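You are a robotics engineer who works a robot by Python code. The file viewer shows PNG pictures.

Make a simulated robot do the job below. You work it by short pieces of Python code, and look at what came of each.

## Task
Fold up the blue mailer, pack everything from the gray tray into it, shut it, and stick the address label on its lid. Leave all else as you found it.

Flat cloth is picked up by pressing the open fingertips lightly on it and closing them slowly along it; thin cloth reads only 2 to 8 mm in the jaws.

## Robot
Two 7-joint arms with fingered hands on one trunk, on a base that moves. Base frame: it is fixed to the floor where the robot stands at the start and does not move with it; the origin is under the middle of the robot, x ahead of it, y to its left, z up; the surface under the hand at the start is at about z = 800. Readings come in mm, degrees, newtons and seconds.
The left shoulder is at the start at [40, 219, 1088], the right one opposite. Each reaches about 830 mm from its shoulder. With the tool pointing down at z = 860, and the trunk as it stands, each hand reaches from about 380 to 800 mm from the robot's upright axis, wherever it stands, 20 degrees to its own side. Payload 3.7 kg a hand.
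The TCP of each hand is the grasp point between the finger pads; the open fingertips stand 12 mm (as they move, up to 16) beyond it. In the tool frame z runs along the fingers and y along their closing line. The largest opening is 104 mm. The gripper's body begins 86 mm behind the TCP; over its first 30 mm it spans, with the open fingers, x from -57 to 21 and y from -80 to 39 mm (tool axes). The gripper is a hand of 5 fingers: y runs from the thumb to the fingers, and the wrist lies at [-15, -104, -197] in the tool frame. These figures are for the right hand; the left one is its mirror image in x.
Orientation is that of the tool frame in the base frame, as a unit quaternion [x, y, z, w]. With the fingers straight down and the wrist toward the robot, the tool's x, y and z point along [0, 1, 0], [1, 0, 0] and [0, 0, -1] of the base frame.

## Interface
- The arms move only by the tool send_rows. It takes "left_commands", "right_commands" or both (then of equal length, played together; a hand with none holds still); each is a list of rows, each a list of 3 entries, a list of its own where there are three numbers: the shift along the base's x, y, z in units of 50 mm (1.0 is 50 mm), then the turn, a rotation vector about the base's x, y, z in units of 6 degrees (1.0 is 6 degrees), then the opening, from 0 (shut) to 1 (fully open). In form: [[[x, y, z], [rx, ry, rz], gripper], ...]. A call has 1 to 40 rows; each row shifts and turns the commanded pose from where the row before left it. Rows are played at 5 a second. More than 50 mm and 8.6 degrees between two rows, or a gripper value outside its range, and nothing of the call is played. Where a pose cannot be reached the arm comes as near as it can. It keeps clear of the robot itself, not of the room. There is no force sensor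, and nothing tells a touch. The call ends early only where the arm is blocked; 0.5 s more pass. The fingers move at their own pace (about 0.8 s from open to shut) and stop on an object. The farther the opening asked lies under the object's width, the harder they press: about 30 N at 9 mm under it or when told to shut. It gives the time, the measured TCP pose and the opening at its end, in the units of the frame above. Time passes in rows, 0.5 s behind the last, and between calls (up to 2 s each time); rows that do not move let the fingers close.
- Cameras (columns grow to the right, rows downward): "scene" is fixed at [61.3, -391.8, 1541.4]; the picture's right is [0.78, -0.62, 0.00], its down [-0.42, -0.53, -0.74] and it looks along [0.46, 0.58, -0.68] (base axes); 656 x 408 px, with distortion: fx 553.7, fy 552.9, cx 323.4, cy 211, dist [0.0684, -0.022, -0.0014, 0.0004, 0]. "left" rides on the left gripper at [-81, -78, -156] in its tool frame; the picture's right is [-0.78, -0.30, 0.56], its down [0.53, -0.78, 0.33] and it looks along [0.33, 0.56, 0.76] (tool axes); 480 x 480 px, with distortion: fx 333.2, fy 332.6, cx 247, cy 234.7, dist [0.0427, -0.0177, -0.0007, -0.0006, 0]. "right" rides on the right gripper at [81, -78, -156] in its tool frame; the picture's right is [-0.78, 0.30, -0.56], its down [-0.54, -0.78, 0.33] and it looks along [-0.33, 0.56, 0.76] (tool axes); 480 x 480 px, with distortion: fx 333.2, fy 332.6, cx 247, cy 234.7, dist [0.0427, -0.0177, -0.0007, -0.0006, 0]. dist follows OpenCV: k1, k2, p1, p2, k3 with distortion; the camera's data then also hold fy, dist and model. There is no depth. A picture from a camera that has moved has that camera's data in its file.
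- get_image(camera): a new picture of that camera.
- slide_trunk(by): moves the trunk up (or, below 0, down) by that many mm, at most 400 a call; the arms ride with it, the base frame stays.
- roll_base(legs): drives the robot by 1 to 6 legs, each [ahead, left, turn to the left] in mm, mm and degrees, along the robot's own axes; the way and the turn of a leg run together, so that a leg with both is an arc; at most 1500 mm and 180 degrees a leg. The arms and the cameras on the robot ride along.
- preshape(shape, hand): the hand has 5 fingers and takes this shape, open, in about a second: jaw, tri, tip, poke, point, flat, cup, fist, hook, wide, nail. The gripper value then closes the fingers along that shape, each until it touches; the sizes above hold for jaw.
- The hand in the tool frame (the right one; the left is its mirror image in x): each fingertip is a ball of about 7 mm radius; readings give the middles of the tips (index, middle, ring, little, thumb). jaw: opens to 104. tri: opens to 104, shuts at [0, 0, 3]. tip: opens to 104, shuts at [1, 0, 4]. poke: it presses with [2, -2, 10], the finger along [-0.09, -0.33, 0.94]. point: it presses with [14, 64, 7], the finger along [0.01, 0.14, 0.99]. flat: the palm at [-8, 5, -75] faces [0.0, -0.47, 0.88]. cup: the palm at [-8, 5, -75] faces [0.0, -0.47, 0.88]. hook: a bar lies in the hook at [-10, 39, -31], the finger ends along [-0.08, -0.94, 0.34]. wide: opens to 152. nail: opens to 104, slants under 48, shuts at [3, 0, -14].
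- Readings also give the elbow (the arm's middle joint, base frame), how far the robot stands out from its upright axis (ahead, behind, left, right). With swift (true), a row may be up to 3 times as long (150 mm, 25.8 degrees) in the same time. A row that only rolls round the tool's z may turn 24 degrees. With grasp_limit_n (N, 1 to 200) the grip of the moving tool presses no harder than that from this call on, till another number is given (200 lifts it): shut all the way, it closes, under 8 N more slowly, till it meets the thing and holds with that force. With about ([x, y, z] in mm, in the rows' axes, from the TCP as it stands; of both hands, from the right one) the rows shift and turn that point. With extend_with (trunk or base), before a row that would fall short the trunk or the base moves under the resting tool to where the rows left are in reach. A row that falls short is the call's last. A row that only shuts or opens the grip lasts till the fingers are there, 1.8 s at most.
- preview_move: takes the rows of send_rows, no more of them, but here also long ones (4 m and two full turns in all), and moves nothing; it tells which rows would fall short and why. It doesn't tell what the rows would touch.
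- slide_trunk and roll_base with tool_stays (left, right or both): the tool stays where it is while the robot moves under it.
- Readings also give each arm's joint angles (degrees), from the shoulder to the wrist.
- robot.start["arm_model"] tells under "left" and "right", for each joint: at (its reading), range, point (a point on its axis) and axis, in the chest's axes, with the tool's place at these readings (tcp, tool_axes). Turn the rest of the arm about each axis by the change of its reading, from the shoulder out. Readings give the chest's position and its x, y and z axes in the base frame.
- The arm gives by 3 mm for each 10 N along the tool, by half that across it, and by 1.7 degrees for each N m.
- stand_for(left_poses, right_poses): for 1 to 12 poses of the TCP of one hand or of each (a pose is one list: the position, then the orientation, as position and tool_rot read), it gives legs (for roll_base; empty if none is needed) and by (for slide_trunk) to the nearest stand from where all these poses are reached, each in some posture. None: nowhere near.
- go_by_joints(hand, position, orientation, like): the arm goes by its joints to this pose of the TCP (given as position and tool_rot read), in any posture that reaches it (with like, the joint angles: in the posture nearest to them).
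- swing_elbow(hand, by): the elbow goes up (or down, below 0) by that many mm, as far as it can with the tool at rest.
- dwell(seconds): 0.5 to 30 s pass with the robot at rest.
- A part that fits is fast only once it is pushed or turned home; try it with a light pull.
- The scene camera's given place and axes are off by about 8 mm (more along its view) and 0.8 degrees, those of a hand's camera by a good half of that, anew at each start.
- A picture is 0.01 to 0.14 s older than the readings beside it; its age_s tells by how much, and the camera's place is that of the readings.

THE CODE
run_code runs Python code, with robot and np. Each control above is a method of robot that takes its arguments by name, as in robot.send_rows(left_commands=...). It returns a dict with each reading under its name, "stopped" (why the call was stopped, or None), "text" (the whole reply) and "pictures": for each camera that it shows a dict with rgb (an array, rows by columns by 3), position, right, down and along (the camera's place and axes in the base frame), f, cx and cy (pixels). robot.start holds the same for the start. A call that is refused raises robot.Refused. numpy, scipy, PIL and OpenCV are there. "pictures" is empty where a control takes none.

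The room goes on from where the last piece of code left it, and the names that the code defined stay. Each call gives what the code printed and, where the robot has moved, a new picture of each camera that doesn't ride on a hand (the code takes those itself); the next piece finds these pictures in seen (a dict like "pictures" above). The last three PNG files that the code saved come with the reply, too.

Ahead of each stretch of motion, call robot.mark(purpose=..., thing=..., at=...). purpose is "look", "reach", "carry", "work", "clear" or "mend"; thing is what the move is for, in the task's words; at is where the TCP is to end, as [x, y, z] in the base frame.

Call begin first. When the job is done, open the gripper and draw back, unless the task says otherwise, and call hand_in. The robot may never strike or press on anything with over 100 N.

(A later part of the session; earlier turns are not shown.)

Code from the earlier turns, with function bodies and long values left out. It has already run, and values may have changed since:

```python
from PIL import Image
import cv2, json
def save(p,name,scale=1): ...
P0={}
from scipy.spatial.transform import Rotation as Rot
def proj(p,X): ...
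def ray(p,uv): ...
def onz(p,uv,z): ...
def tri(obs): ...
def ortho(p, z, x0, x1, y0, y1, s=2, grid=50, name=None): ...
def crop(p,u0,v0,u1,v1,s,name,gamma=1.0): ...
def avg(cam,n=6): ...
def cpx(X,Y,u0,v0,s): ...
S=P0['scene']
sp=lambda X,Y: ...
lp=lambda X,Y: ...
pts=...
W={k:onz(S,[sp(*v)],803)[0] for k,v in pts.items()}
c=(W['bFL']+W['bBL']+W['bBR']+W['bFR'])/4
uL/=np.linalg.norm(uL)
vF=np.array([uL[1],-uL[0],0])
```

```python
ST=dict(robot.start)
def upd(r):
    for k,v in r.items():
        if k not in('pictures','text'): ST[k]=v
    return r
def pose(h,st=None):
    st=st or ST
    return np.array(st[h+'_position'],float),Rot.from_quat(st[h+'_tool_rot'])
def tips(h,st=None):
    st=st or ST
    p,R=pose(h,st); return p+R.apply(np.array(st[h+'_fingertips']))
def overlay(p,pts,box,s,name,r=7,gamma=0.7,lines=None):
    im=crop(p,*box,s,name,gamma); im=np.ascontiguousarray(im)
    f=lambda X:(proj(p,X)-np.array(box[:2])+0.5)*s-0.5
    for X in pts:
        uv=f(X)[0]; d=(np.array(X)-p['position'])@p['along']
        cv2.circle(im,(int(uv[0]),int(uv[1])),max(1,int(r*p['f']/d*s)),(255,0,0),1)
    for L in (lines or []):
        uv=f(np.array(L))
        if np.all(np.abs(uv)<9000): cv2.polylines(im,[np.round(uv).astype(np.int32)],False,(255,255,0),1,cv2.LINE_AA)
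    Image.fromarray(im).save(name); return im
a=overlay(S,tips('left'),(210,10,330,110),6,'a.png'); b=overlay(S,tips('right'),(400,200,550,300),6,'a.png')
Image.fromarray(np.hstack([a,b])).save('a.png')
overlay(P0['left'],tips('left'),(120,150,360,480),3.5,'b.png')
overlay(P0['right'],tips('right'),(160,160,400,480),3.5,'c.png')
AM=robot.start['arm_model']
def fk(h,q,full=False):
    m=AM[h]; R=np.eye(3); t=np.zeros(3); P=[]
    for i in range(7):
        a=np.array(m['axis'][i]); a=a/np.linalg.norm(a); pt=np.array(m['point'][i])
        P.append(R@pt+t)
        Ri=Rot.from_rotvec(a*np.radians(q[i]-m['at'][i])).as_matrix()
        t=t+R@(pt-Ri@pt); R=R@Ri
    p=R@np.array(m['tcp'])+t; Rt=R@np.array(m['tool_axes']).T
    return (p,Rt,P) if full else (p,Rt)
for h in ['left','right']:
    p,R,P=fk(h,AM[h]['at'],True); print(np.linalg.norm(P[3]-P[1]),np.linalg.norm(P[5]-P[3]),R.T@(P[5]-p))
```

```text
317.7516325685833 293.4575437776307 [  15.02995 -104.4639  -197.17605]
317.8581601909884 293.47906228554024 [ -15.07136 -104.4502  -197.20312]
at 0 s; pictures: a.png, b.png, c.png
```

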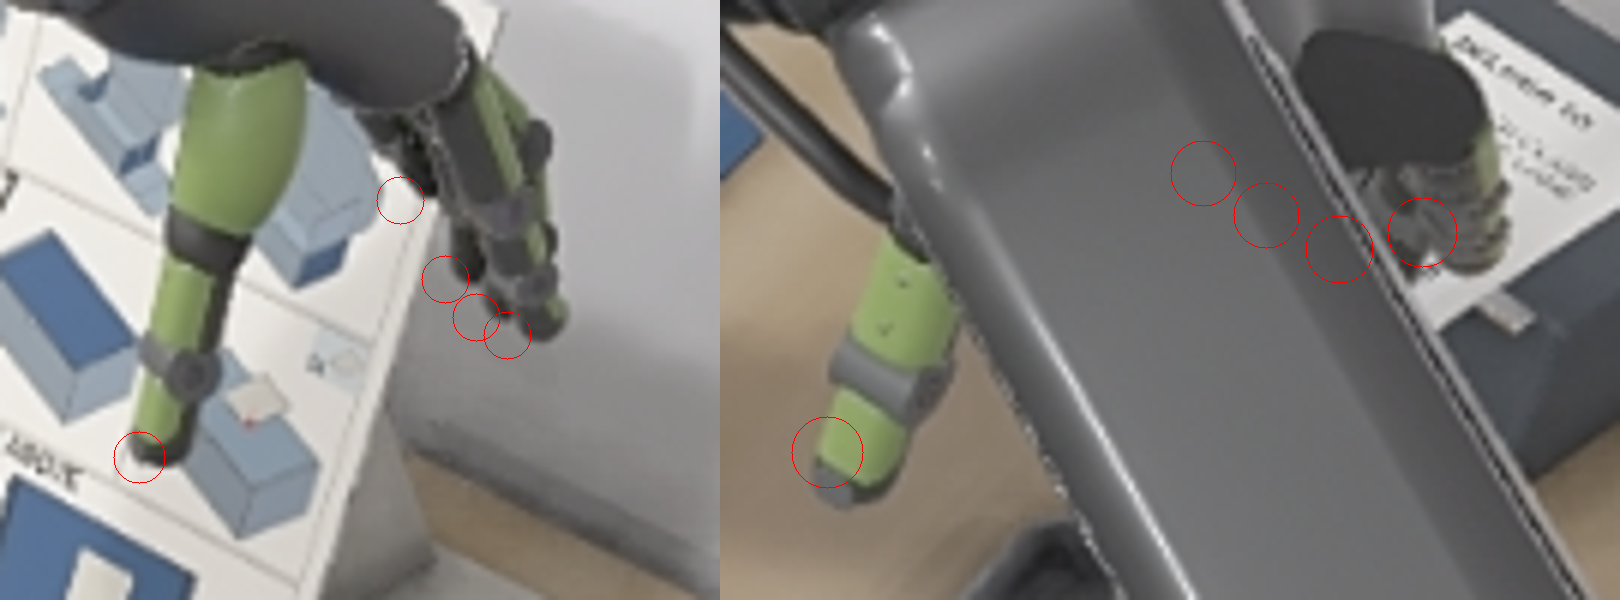

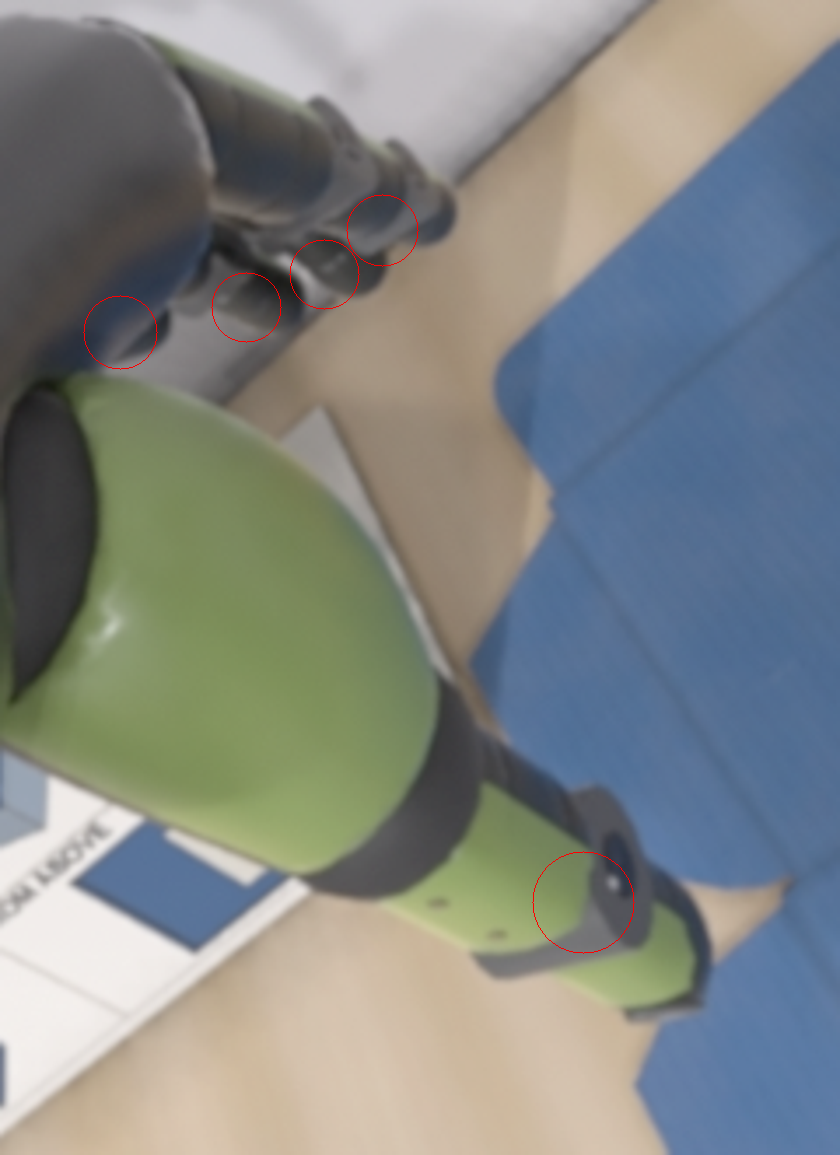

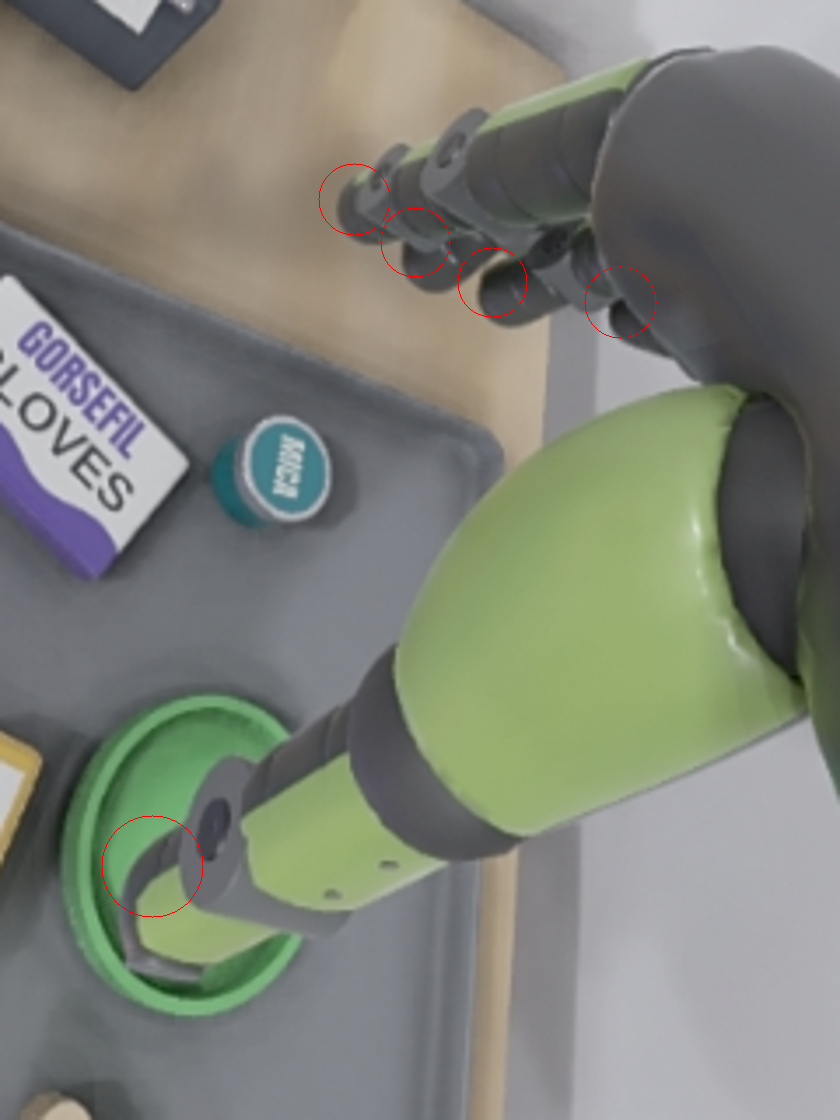

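```python
def leg_to(x,y,hd):
    x0,y0,h0=ST['robot x, y, heading']; th=np.radians(hd-h0); c,s=np.cos(np.radians(h0)),np.sin(np.radians(h0))
    d=np.array([[c,s],[-s,c]])@np.array([x-x0,y-y0])
    V=np.eye(2) if abs(th)<1e-4 else np.array([[np.sin(th),-(1-np.cos(th))],[1-np.cos(th),np.sin(th)]])/th
    a=np.linalg.solve(V,d); return [float(a[0]),float(a[1]),float(hd-h0)]
HIST={'0':(dict(ST),dict(P0))}
def snap(tag,cams=('scene','left','right'),n=2,sv=True):
    P={c:avg(c,n) for c in cams}; HIST[tag]=(dict(ST),P)
    if sv:
        for c in cams: save(P[c],f'{c}.png',2)
    return P
def brief(r=None):
    print('t',ST['time_s'],'stopped',ST['stopped'],'base',ST['robot x, y, heading'])
    for h in['left','right']: print(h,ST[h+'_position'],ST[h+'_tool_rot'],ST[h+'_gripper_width'],ST[h+'_shape'],ST[h+'_joint angles'])
robot.mark(purpose='reach',thing='blue mailer',at=[330,237,900])
r=upd(robot.roll_base(legs=[leg_to(-250,123,11.2)])); print(r['text'])
P=snap('1')
```

```text
time_s: 2.6
left_position: [177.8, 531.0, 1087.0]
left_tool_rot: [0.636, 0.772, -0.001, 0.0]
left_gripper_width: 103.3
left_shape: jaw
left_fingertips: [[-4.9, 58.2, 3.1], [10.8, 58.9, 4.3], [27.3, 60.0, -0.3], [43.0, 56.8, -19.1], [0.0, -59.5, 1.8]]
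left_joint angles: [77.1, 48.9, -29.1, 101.0, 61.7, -111.9, 29.6]
left_elbow: [-89.7, 616.2, 1055.2]
right_position: [232.3, 88.1, 1055.8]
right_tool_rot: [0.637, 0.771, -0.001, -0.001]
right_gripper_width: 103.9
right_shape: jaw
right_fingertips: [[5.6, 57.9, 3.1], [-10.2, 58.7, 3.5], [-27.5, 58.7, -0.2], [-43.7, 57.1, -19.2], [-0.1, -59.1, 2.8]]
right_joint angles: [92.7, 36.6, -59.7, 113.4, -112.5, 107.3, -114.0]
right_elbow: [123.0, -205.8, 1111.1]
trunk travel left (down, up): [-325.0, 146.0]
robot x, y, heading: [-251.6, 122.9, 10.9]
stands out: [575.0, 387.0, 531.0, 467.0]
chest position: [-250.0, 124.9, 1087.2]
chest axes: [[0.9818, 0.1899, -0.0018], [-0.1899, 0.9818, -0.0007], [0.0016, 0.0011, 1.0]]
at 3 s; pictures: scene, scene.png, left.png, right.png
```

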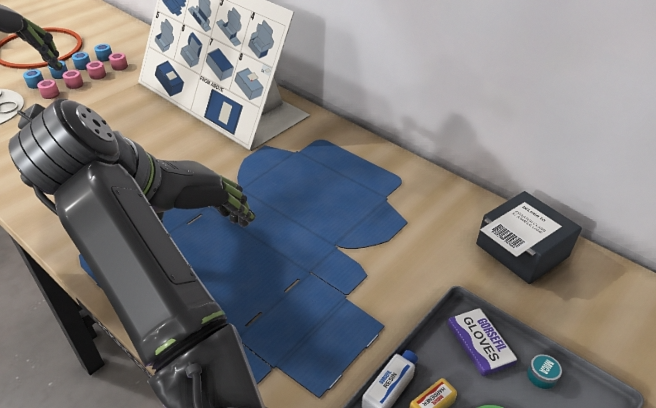

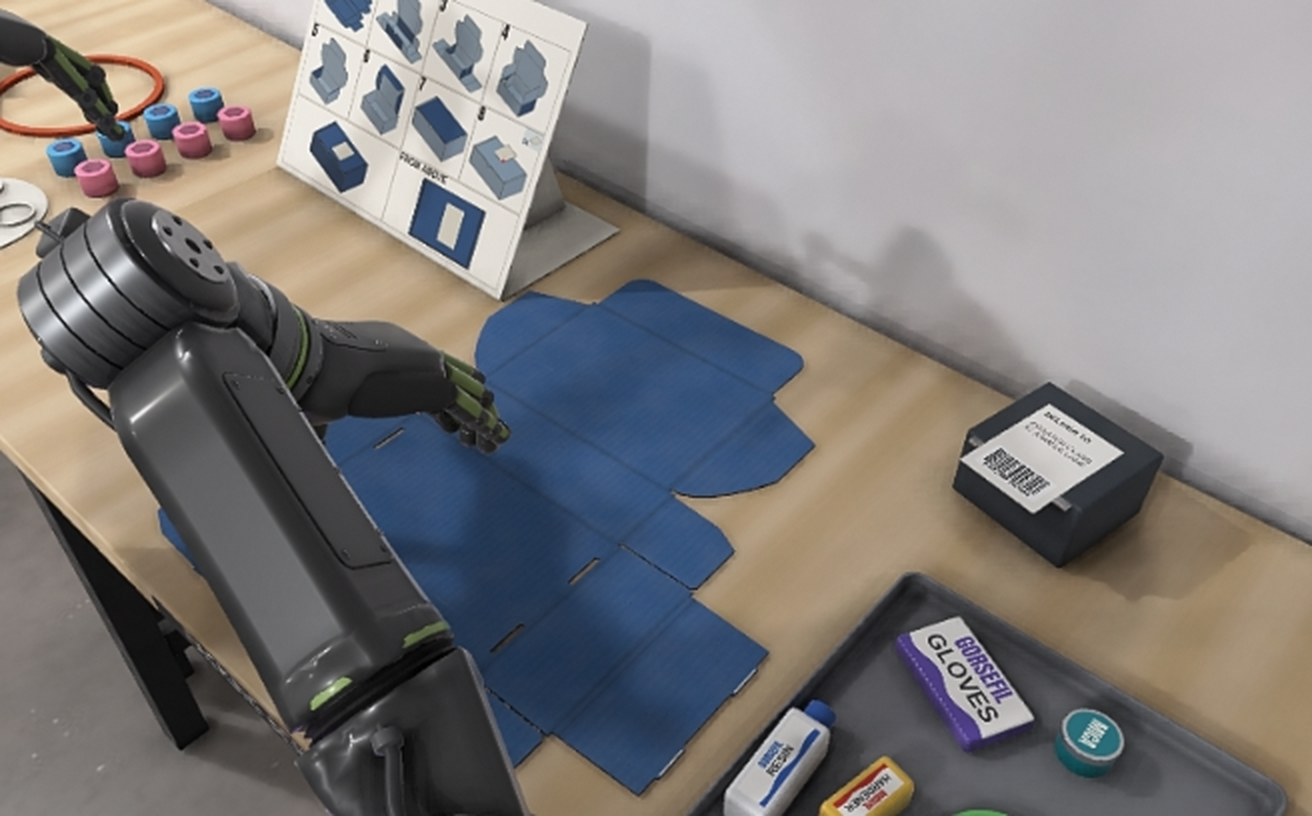

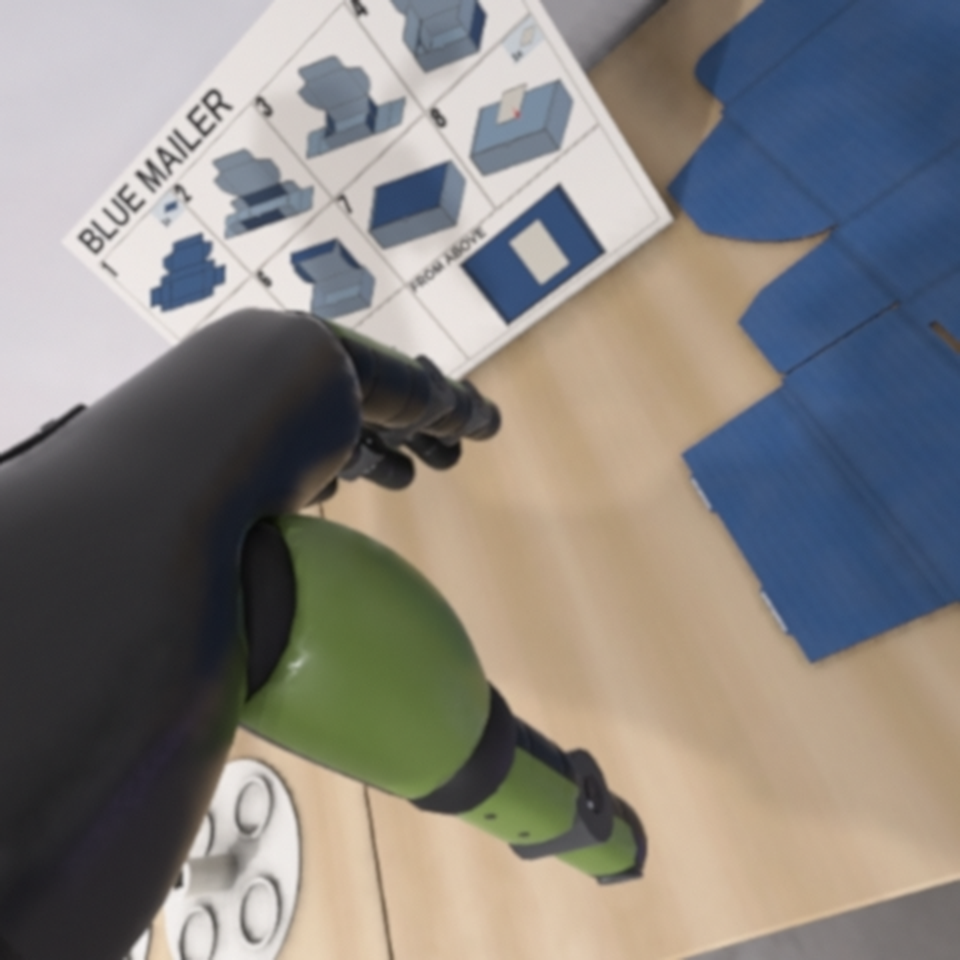

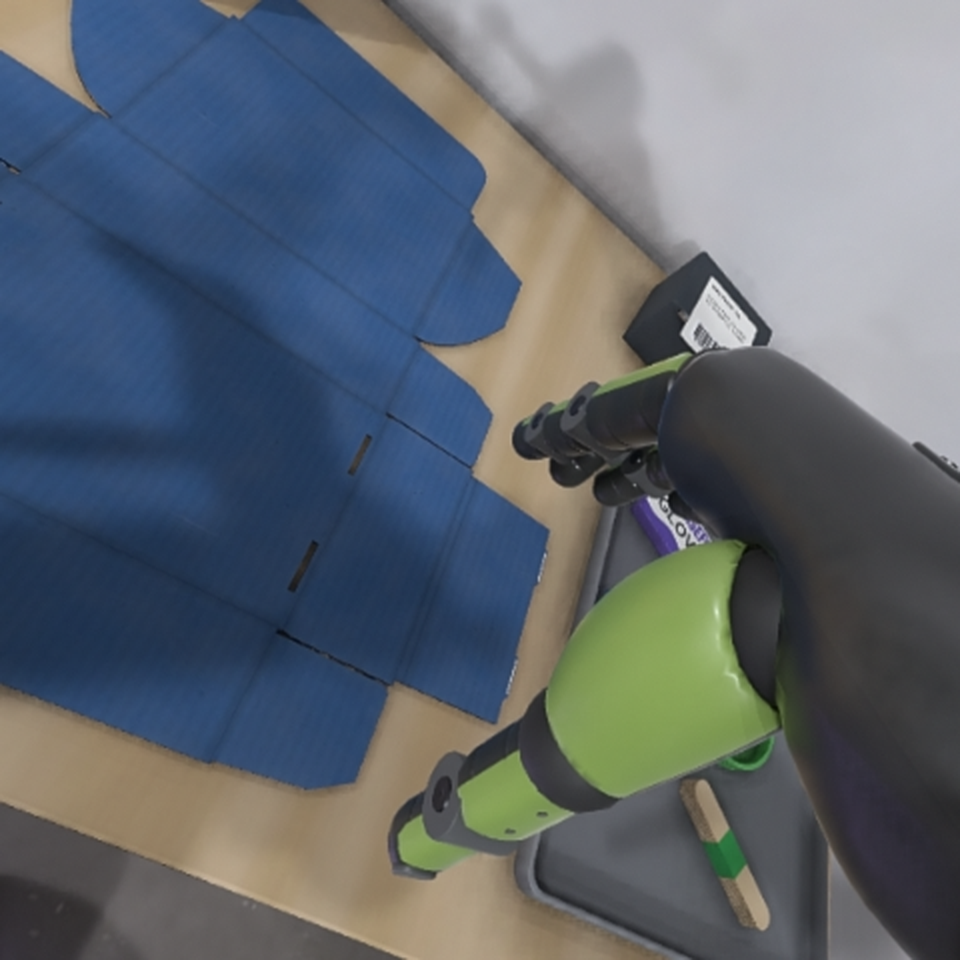

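```python
P1={c:avg(c,10) for c in ['scene','left','right']}; HIST['1']=(dict(ST),P1)
def warp(p,src,w,h,name):
    H=cv2.getPerspectiveTransform(np.float32(src),np.float32([[0,0],[w,0],[w,h],[0,h]]))
    im=cv2.warpPerspective(p['rgb'],H,(w,h),flags=cv2.INTER_LANCZOS4); Image.fromarray(im).save(name); return im
warp(P1['left'],np.array([[62,241],[430,-170],[674,220],[270,530]])/2,1400,1100,'a.png')
warp(P1['scene'],np.array([[345,-95],[588,25],[500,299],[276,165]])/2,1400,1100,'b.png')
crop(P1['right'],0,0,300,420,3.3,'c.png',0.7);
```

```text
at 3 s; pictures: a.png, b.png, c.png
```

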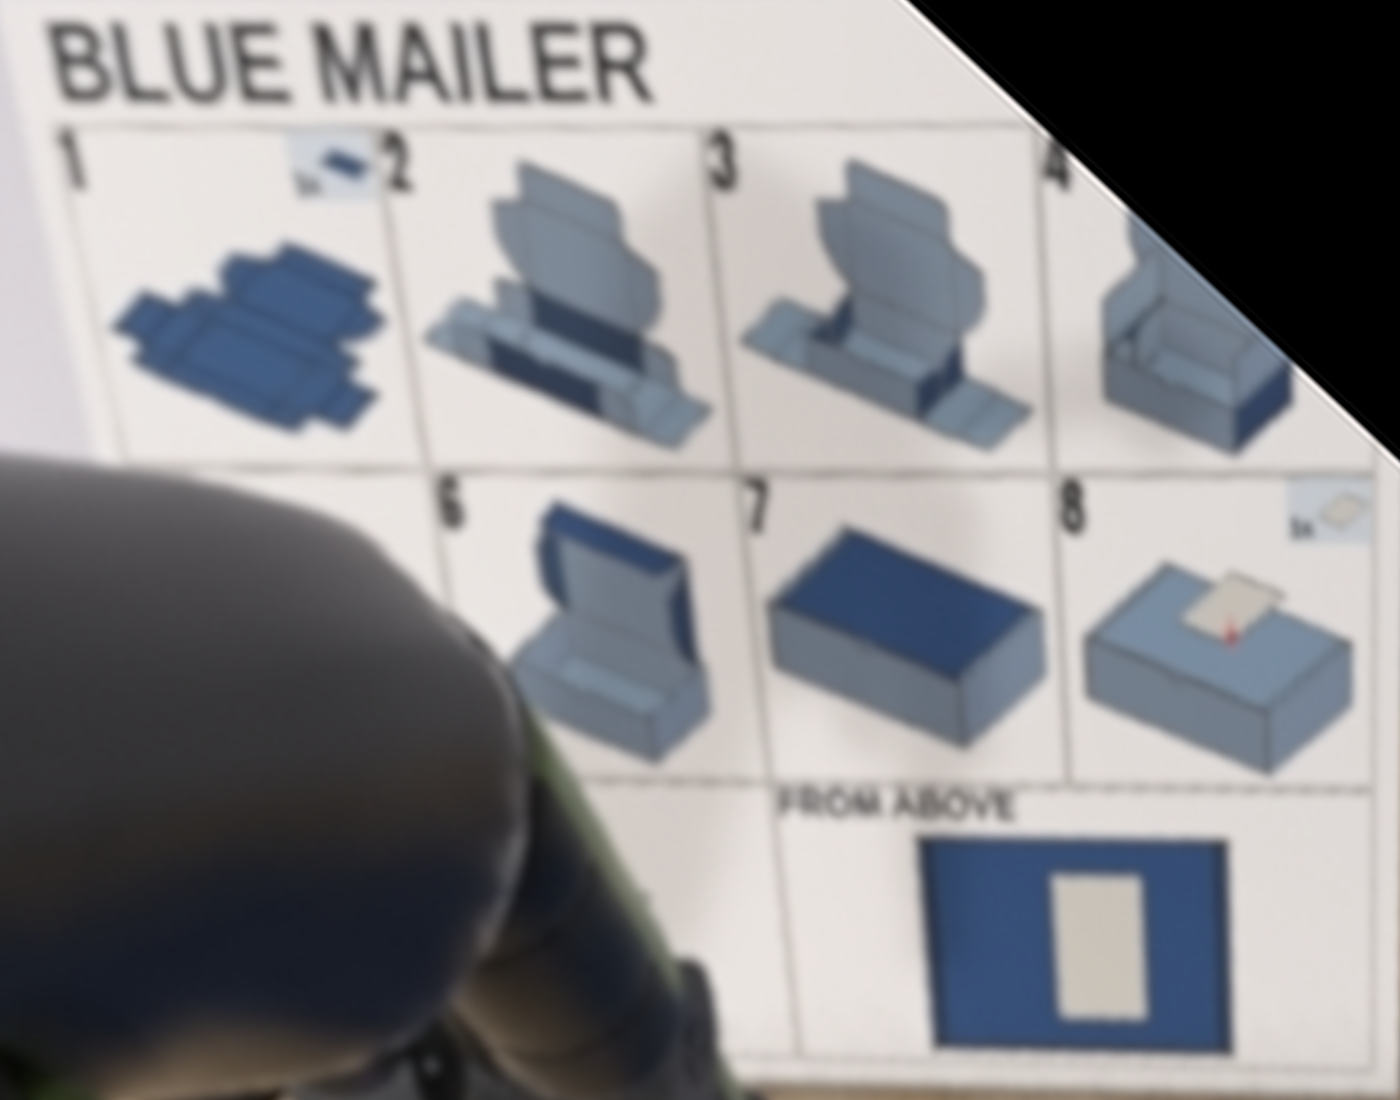

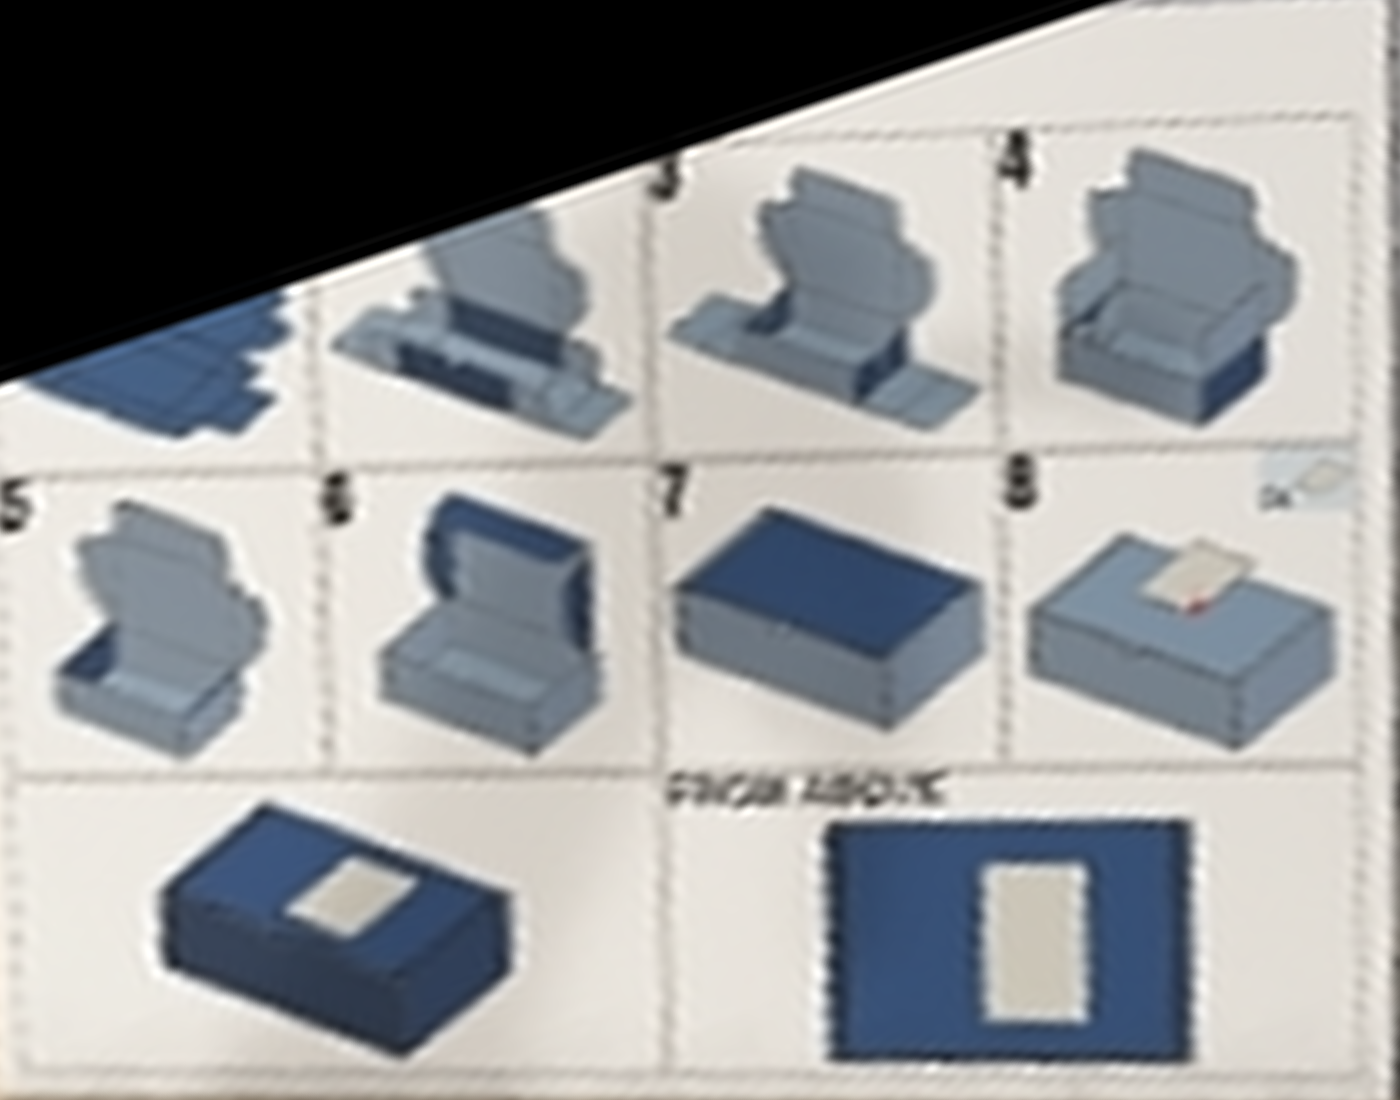

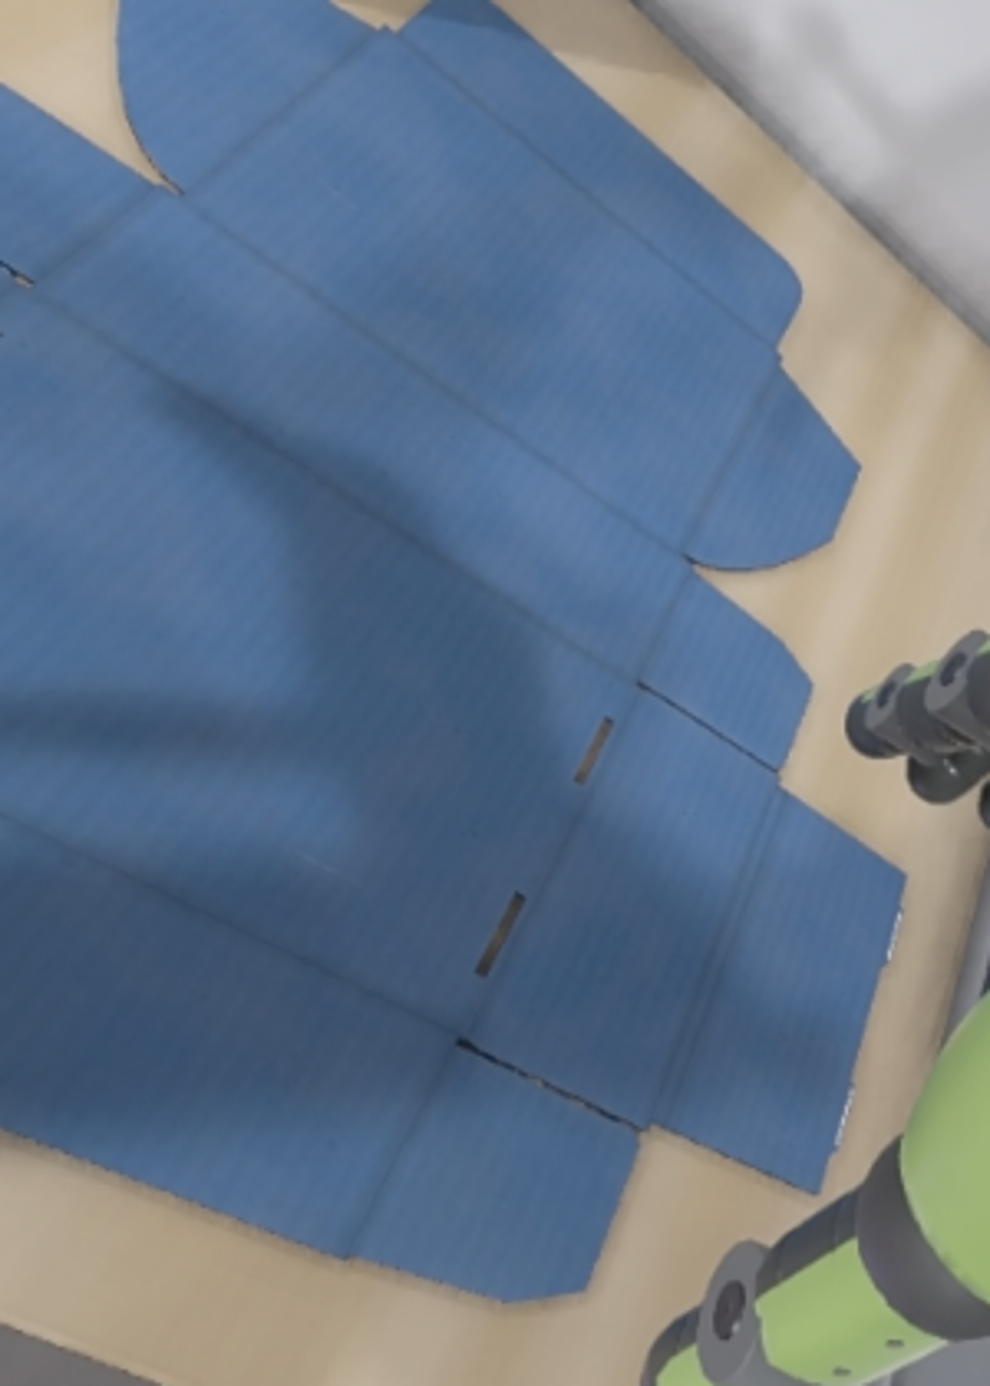

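```python
from scipy.optimize import least_squares
CAL={'scene':np.zeros(6),'left':np.zeros(6),'right':np.zeros(6)}
def cal(p,cam,x=None):
    x=CAL[cam] if x is None else x
    B=np.stack([p['right'],p['down'],p['along']],1); U,_,Vt=np.linalg.svd(B); B=U@Vt
    B2=B@Rot.from_rotvec(np.radians(x[3:])).as_matrix()
    q=dict(p); q['position']=p['position']+B@x[:3]; q['right'],q['down'],q['along']=B2.T
    return q
rp=lambda X,Y: cpx(X,Y,0,0,3.3)
OBS=[]  # (tag,cam,name,uv)
for k,v in pts.items(): OBS.append(('0','scene',k,sp(*v)))
for k,v in {'nL':(725,276),'nR':(1101,498),'slRB1':(956,637),'slRB2':(900,687),'slRF1':(805,769),'slRF2':(743,824),'slLB1':(566,378),'slLB2':(510,416)}.items(): OBS.append(('0','scene',k,sp(*v)))
for k,v in {'lL':(386,27),'nL':(184,194),'bBL':(35,284),'lR':(781,359),'fR1':(860,467),'fR2':(833,538),'nR':(683,555),'bBR':(639,683),'eBR2':(812,684),'sRB':(906,875),'sRF':(817,1192),'bFR':(457,1042),'eFR1':(641,1134),'eFR2':(587,1290),'eFR3':(507,1303),'eFR4':(347,1260),'slRB1':(608,718),'slRB2':(581,782),'slRF1':(520,895),'slRF2':(482,975)}.items(): OBS.append(('1','right',k,rp(*v)))
for k,v in {'fL1':(668,189),'lL':(720,107),'nL':(835,228),'eBL2':(739,323),'eBL1':(783,373),'bBL':(897,304),'sLB':(681,456),'sLF':(812,663),'slLB1':(932,322)}.items(): OBS.append(('1','left',k,lp(*v)))
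for k,v in {'lL':(552,591),'fL1':(509,680),'nL':(694,804),'eBL2':(604,918),'lR':(826,356),'fR1':(944,299)}.items(): OBS.append(('0','left',k,lp(*v)))
for k,v in {'sRB':(68,615),'fR1':(34,212)}.items(): OBS.append(('0','right',k,lp(*v)))
# label, dispenser, gloves
for k,a,b,c_ in [('labBL',(1047,403),(373,164),(712,276)),('labBR',(1125,452),(461,237),(757,329)),('labFL',(960,459),(297,261),(680,335)),('labFR',(1035,514),(399,339),None),('dispBL',(1050,381),(364,127),(705,252)),('dispFLb',(952,486),(260,271),(623,338)),('dispFRb',(1059,567),(397,372),None),('glBL',(958,617),(326,477),None),('glBR',(1034,717),(428,583),None)]:
    OBS.append(('1','scene',k,lp(*a))); OBS.append(('0','right',k,lp(*b)))
    if c_: OBS.append(('1','right',k,lp(*c_)))
for k,a,b in [('shBR',(500,299),(674,220))]:
    OBS.append(('1','scene',k,lp(*a))); OBS.append(('1','left',k,lp(*b)))
def BA(OBS,known=[],verbose=True):
    from collections import Counter
    cnt=Counter(o[2] for o in OBS); names=[k for k in cnt if cnt[k]>1]
    ob=[o for o in OBS if o[2] in names]
    X0=np.array([tri([(cal(HIST[t][1][c],c),uv) for t,c,n,uv in ob if n==k])[0] for k in names])
    cams=['scene','left','right']
    def res(x):
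        C={c:x[6*i:6*i+6] for i,c in enumerate(cams)}; X=x[18:].reshape(-1,3); r=[]; pc={}
        for t,c,n,uv in ob:
            if (t,c) not in pc: pc[t,c]=cal(HIST[t][1][c],c,C[c])
            r+=list((proj(pc[t,c],X[names.index(n)])[0]-uv)/0.5)
        for t,c,Xk,uv,sg in known:
            r+=list((proj(cal(HIST[t][1][c],c,C[c]),Xk)[0]-uv)/sg)
        r+=list(C['scene']/np.array([6,6,10,.6,.6,.6]))+list(C['left']/np.array([4,4,6,.4,.4,.4]))+list(C['right']/np.array([4,4,6,.4,.4,.4]))
        return np.array(r)
    s=least_squares(res,np.r_[CAL['scene'],CAL['left'],CAL['right'],X0.ravel()],loss='soft_l1')
    C={c:s.x[6*i:6*i+6] for i,c in enumerate(cams)}
    sd=np.sqrt(np.diag(np.linalg.inv(s.jac.T@s.jac)))
    if verbose:
        for i,c in enumerate(cams): print(c,np.round(C[c],2),np.round(sd[6*i:6*i+6],2))
        print('rms',np.sqrt(np.mean(s.fun[:2*len(ob)]**2))*0.5)
    return C,dict(zip(names,s.x[18:].reshape(-1,3))),sd
C,XP,sd=BA(OBS)
for k in XP: print(k,np.round(XP[k],1))
print(sd[18:24])
```

```text
scene [-2.23 -5.15  4.88 -0.54 -0.12 -0.57] [3.93 5.63 3.82 0.33 0.22 0.13]
left [ 0.04 -1.36  7.33  0.03 -0.05 -0.08] [3.54 3.46 5.61 0.29 0.35 0.14]
right [ 0.78  3.31 -2.54  0.31  0.69  0.09] [3.28 3.8  4.48 0.28 0.21 0.23]
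rms 0.41685141713299106
bBL [380.8 374.5 807.7]
bBR [436.3 121.9 804.6]
bFR [265.2  85.5 800.3]
sLF [185.6 496.7 806.4]
sLB [339.4 530.2 806.6]
sRF [306.3 -71.5 805.3]
sRB [460.6 -39.  806.6]
eFR1 [278.8   8.3 805.8]
eFR2 [224.   -5.2 805.6]
eFR3 [206.7  17.  804.2]
eFR4 [189.7  70.9 806.9]
eBL1 [367.3 449.2 809.2]
eBL2 [421.8 462.8 806.3]
eBR2 [509.4  56.5 805.1]
fL1 [574.4 473.7 807.8]
fR1 [654.5 106.8 805.8]
fR2 [594.4  94.5 807.1]
lL [617.3 415.1 809.1]
lR [662.7 176.8 809.5]
nL [457.9 383.2 806.6]
nR [510.4 146.6 806.3]
slRB1 [411. 122. 805.]
slRB2 [376.  113.1 807.5]
slRF1 [321.3 102.7 806.4]
slRF2 [287.1  94.8 807.5]
slLB1 [358.  364.1 808.9]
labBL [792.1 -29.8 883.1]
labBR [ 794.6 -107.1  881.5]
labFL [680.5 -28.  880. ]
labFR [ 681.2 -104.3  877.5]
dispBL [821.6 -10.9 879.7]
dispFLb [714.6  -8.3 808.9]
dispFRb [ 711.  -125.9  810.7]
glBL [ 593.8 -114.8  825.1]
glBR [ 566.  -207.7  826.2]
shBR [538.5 477.7 810.1]
[4.61773168 4.29512639 5.24808671 4.42292229 3.67336944 5.08037574]
at 3 s; pictures: none, as the robot has not moved
```

```python
CAL.update(C)
def cp(tag,cam): return cal(HIST[tag][1][cam],cam)
st0=HIST['0'][0]
a=overlay(cp('0','scene'),tips('left',st0),(220,10,270,100),10,'a.png',gamma=0.6); b=overlay(cp('0','scene'),tips('right',st0),(400,210,460,300),10,'a.png',gamma=0.6)
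Image.fromarray(np.hstack([a,b])).save('a.png')
overlay(cp('1','right'),tips('right'),(180,330,320,460),7,'b.png',gamma=0.6)
overlay(cp('1','left'),tips('left'),(200,330,340,460),7,'c.png',gamma=0.6);
```

```text
at 3 s; pictures: a.png, b.png, c.png
```

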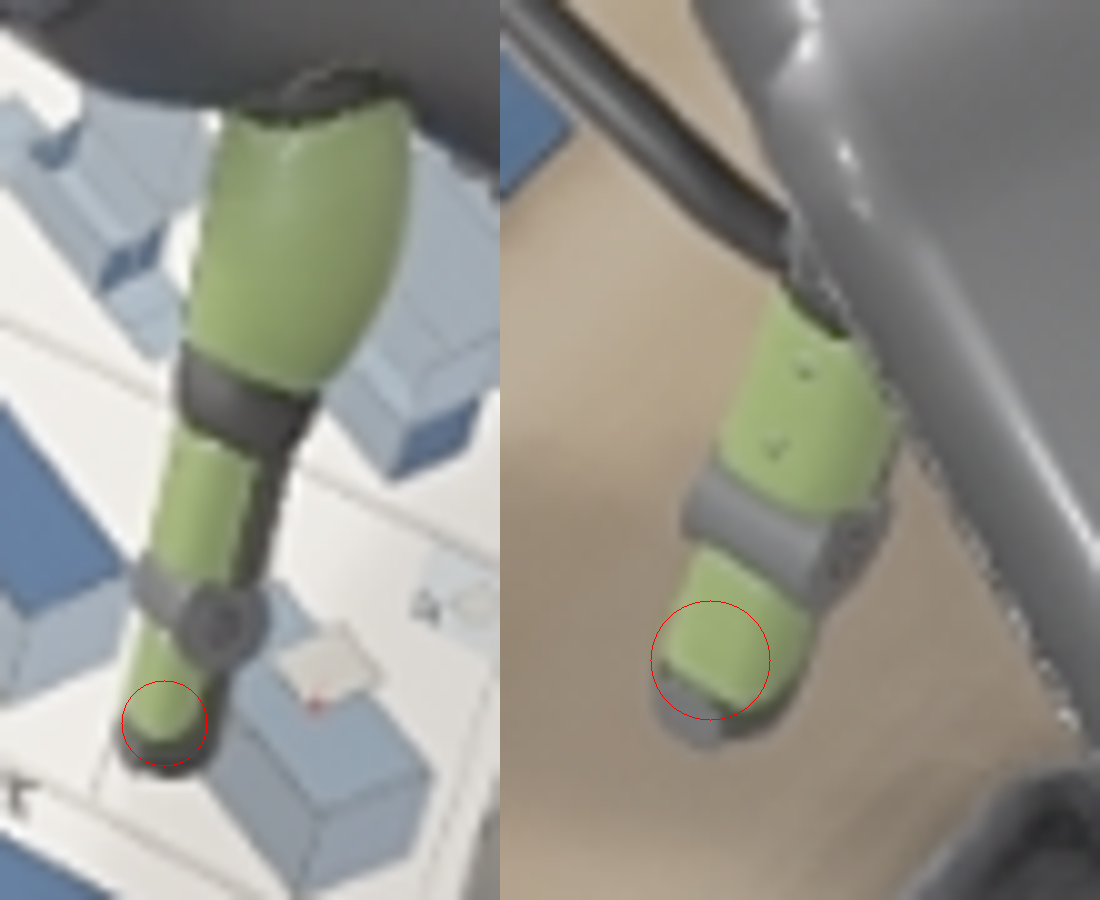

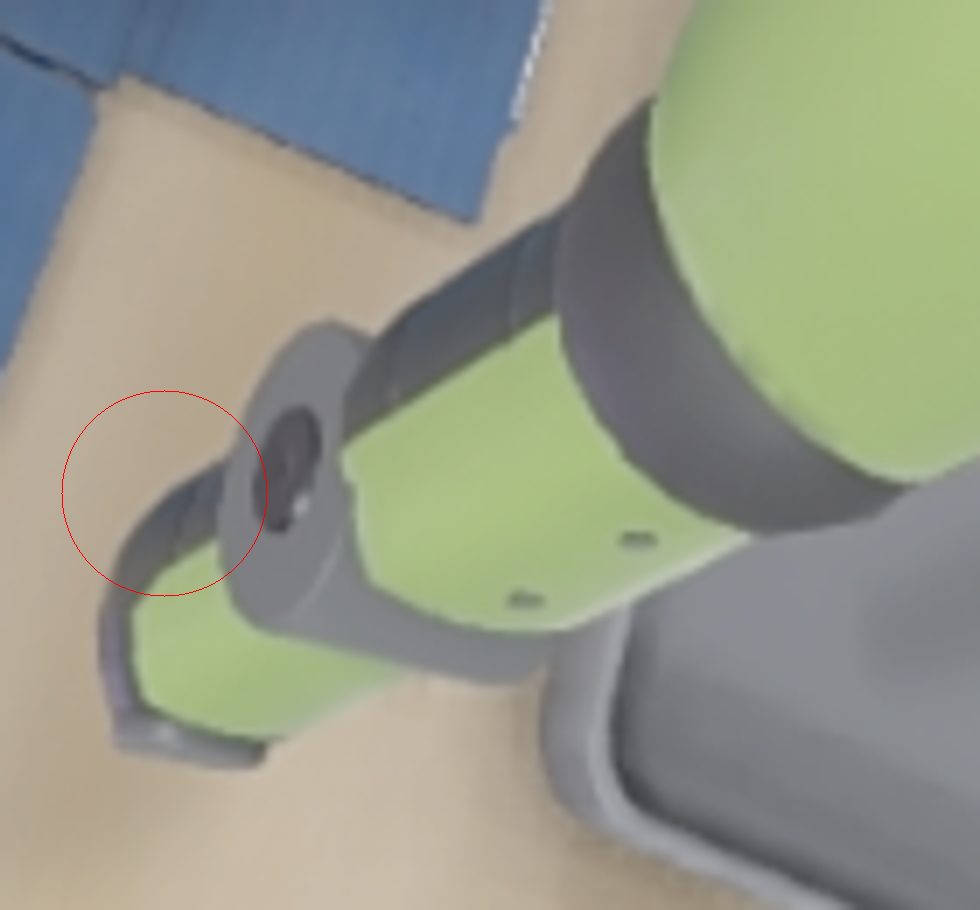

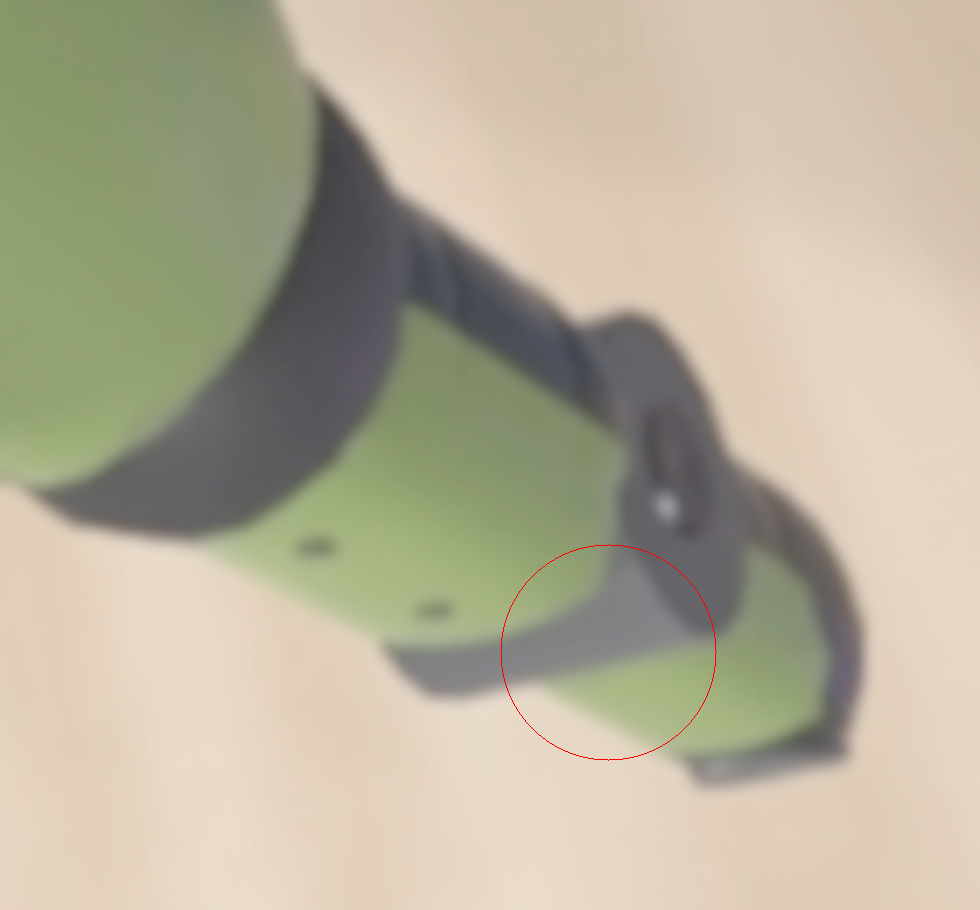

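```python
from scipy.spatial.transform import Slerp
from scipy.interpolate import PchipInterpolator, CubicSpline
TO=np.array([323.,229.,803.]); THD=12.0
RT=Rot.from_euler('z',THD,degrees=True)
def T2B(p): return TO+RT.apply(np.array(p,float))
def B2T(p): return RT.inv().apply(np.array(p,float)-TO)
R0=Rot.from_matrix(np.array([[0,1,0],[1,0,0],[0,0,-1]]).T)
def ori(yaw=0,tilt=0,roll=0,spin=0):
    # in table frame
    return Rot.from_euler('z',yaw,degrees=True)*Rot.from_euler('y',-tilt,degrees=True)*Rot.from_euler('x',roll,degrees=True)*Rot.from_euler('z',spin,degrees=True)*R0
def at(pt,R,g,off=(0,0,0)):
    # waypoint in table frame so that tool point off is at pt
    return (np.array(pt,float)-R.apply(np.array(off,float)),R,float(g))
def meas(h):
    p,R=pose(h); return B2T(p),RT.inv()*R
def tipsT(h): return B2T(tips(h))
CMD={h:(*meas(h),1.0) for h in['left','right']}
def resync(h): CMD[h]=(*meas(h),CMD[h][2])
def path(h,wps,v=40,w=7.5,n=None,ease=True,start=None,off=(0,0,0),smooth=True):
    s0=start or CMD[h]; W=[s0]+list(wps); off=np.array(off,float)
    Ps=np.array([a[0]+a[1].apply(off) for a in W]); G=np.array([a[2] for a in W])
    d=[max(np.linalg.norm(Ps[i+1]-Ps[i])/v,np.linalg.norm(W[i+1][0]-W[i][0])/max(v,40),np.degrees((W[i+1][1]*W[i][1].inv()).magnitude())/w,abs(G[i+1]-G[i])/0.3,1e-3) for i in range(len(W)-1)]
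    s=np.r_[0,np.cumsum(d)]
    if n is None: n=max(1,int(np.ceil(s[-1]+(1.5 if ease and s[-1]>2 else 0)-1e-6)))
    if ease and n>=4:
        vv=np.ones(n); vv[0]=vv[-1]=0.45
        if n>=6: vv[1]=vv[-2]=0.85
        tt=np.cumsum(vv)/vv.sum()*s[-1]
    else: tt=np.arange(1,n+1)/n*s[-1]
    tt=np.clip(tt,0,s[-1])
    fp=PchipInterpolator(s,Ps) if (smooth and len(W)>2) else (lambda t:np.stack([np.interp(t,s,Ps[:,k]) for k in range(3)],1))
    Rs=Slerp(s,Rot.concatenate([a[1] for a in W]))(tt); pp=fp(tt); gg=np.interp(tt,s,G)
    return [(pp[i]-Rs[i].apply(off),Rs[i],float(gg[i])) for i in range(n)]
def rows(h,seq):
    out=[];a=CMD[h]
    for b in seq:
        dp=RT.apply(b[0]-a[0])/50; dr=np.degrees(RT.apply((b[1]*a[1].inv()).as_rotvec()))/6
        out.append([[float(x) for x in dp],[float(x) for x in dr],float(np.clip(b[2],0,1))]); a=b
    return out
def pad(L,R):
    if L and R:
        n=max(len(L),len(R)); L=L+[L[-1]]*(n-len(L)); R=R+[R[-1]]*(n-len(R))
    return L,R
def both(wl,wr,**k):
    n=max(len(path('left',wl,**k)),len(path('right',wr,**k)))
    return path('left',wl,n=n,**k),path('right',wr,n=n,**k)
def prev(L=None,R=None):
    L,R=pad(L,R); kw={}
    if L: kw['left_commands']=rows('left',L)
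    if R: kw['right_commands']=rows('right',R)
    r=robot.preview_move(**kw); print(r['text']); return r
def status():
    print('t',ST['time_s'],'stopped',ST['stopped'],'base',ST['robot x, y, heading'],'chest z',ST['chest position'][2])
    for h in['left','right']:
        p,R=meas(h); print(h,'T',np.round(p,1),'dev',np.round(p-CMD[h][0],1),'rot',np.round(np.degrees((R*CMD[h][1].inv()).as_rotvec()),1),'w',ST[h+'_gripper_width'],'q',np.round(ST[h+'_joint angles']).astype(int).tolist())
        t=tipsT(h); print('    idx',np.round(t[0],1),'mid',np.round(t[1],1),'thumb',np.round(t[4],1),'tool',ST[h+'_fingertips'][0],ST[h+'_fingertips'][4])
def go(L=None,R=None,quiet=False,**kw):
    L,R=pad(L,R); n=len(L or R); ok=True
    for i in range(0,n,40):
        k=dict(kw)
        if L: k['left_commands']=rows('left',L[i:i+40])
        if R: k['right_commands']=rows('right',R[i:i+40])
        r=upd(robot.send_rows(**k))
        if L: CMD['left']=L[i:i+40][-1]
        if R: CMD['right']=R[i:i+40][-1]
        if r['stopped']:
            print(r['text']); ok=False; break
    if not quiet: status()
    return ok
def mark(purpose,thing,pT): robot.mark(purpose=purpose,thing=thing,at=[float(x) for x in np.round(T2B(pT),1)])
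TH=np.array([0,-59.3,2.5])
wl=[at((0,66,50),ori(-80),1)]
wr=[at((-205,-60,40),ori(0,45),1,TH)]
L,R=both(wl,wr); print(len(L)); prev(L,R)
print(CMD)
```

```text
13
every row is in reach
left fingertips at the last pose, as now bent (base frame): [[324.0, 236.0, 851.0], [340.0, 241.0, 850.0], [356.0, 247.0, 854.0], [369.0, 255.0, 873.0], [286.0, 346.0, 852.0]]
right fingertips at the last pose, as now bent (base frame): [[213.0, 149.0, 925.0], [218.0, 133.0, 925.0], [219.0, 115.0, 928.0], [208.0, 98.0, 940.0], [133.0, 126.0, 843.0]]
{'left': (array([-79.237701  , 325.58935293, 284.        ]), Rotation.from_matrix(array([[ 0.01685334,  0.99985675, -0.00156447],
                            [ 0.99985716, -0.0168553 , -0.0012452 ],
                            [-0.00127139, -0.00154326, -0.999998  ]])), 1.0), 'right': (array([-118.01274462, -118.96340659,  252.8       ]), Rotation.from_matrix(array([[ 1.96692718e-02,  9.99802593e-01, -2.80958834e-03],
                            [ 9.99806505e-01, -1.96684403e-02,  3.23267232e-04],
                            [ 2.67943196e-04, -2.81540313e-03, -9.99996001e-01]])), 1.0)}
at 3 s; pictures: scene
```

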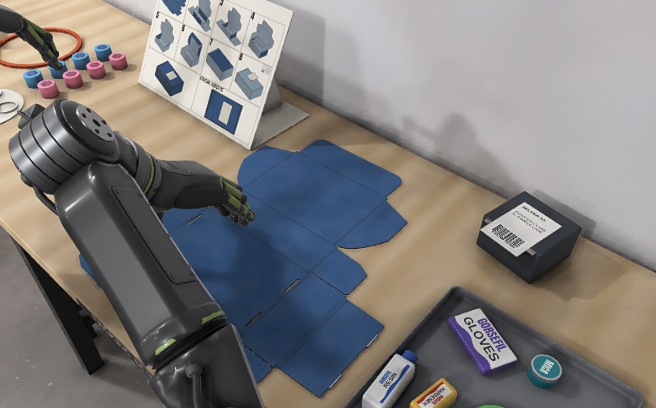

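```python
mark('reach','blue mailer front wall',wr[0][0])
go(L,R); print(ST['left_elbow'],ST['right_elbow'])
P=snap('2',n=4)
```

```text
t 6.3 stopped None base [-251.6, 122.8, 10.9] chest z 1091.0
left T [-2.  65.6 52.5] dev [-2.  -0.4  2.5] rot [ 0.2 -0.1  0.1] w 104.0 q [66, 18, -48, 65, 79, -81, -44]
    idx [ 3.4  7.4 49.2] mid [19.   9.5 48. ] thumb [-12.5 124.1  50.9] tool [-4.9, 58.2, 3.1] [0.0, -59.5, 1.8]
right T [-167.6  -61.5   82.6] dev [-2.8 -1.5 -1.1] rot [-0.   0.1  0.1] w 103.7 q [110, 0, -145, 140, -164, 115, -24]
    idx [-124.5  -55.8  121.3] mid [-123.6  -71.6  121.5] thumb [-207.5  -61.7   38.9] tool [5.6, 57.9, 3.1] [-0.1, -59.1, 2.8]
[10.8, 483.2, 976.4] [126.9, -14.5, 1184.5]
at 6 s; pictures: scene, scene.png, left.png, right.png
```

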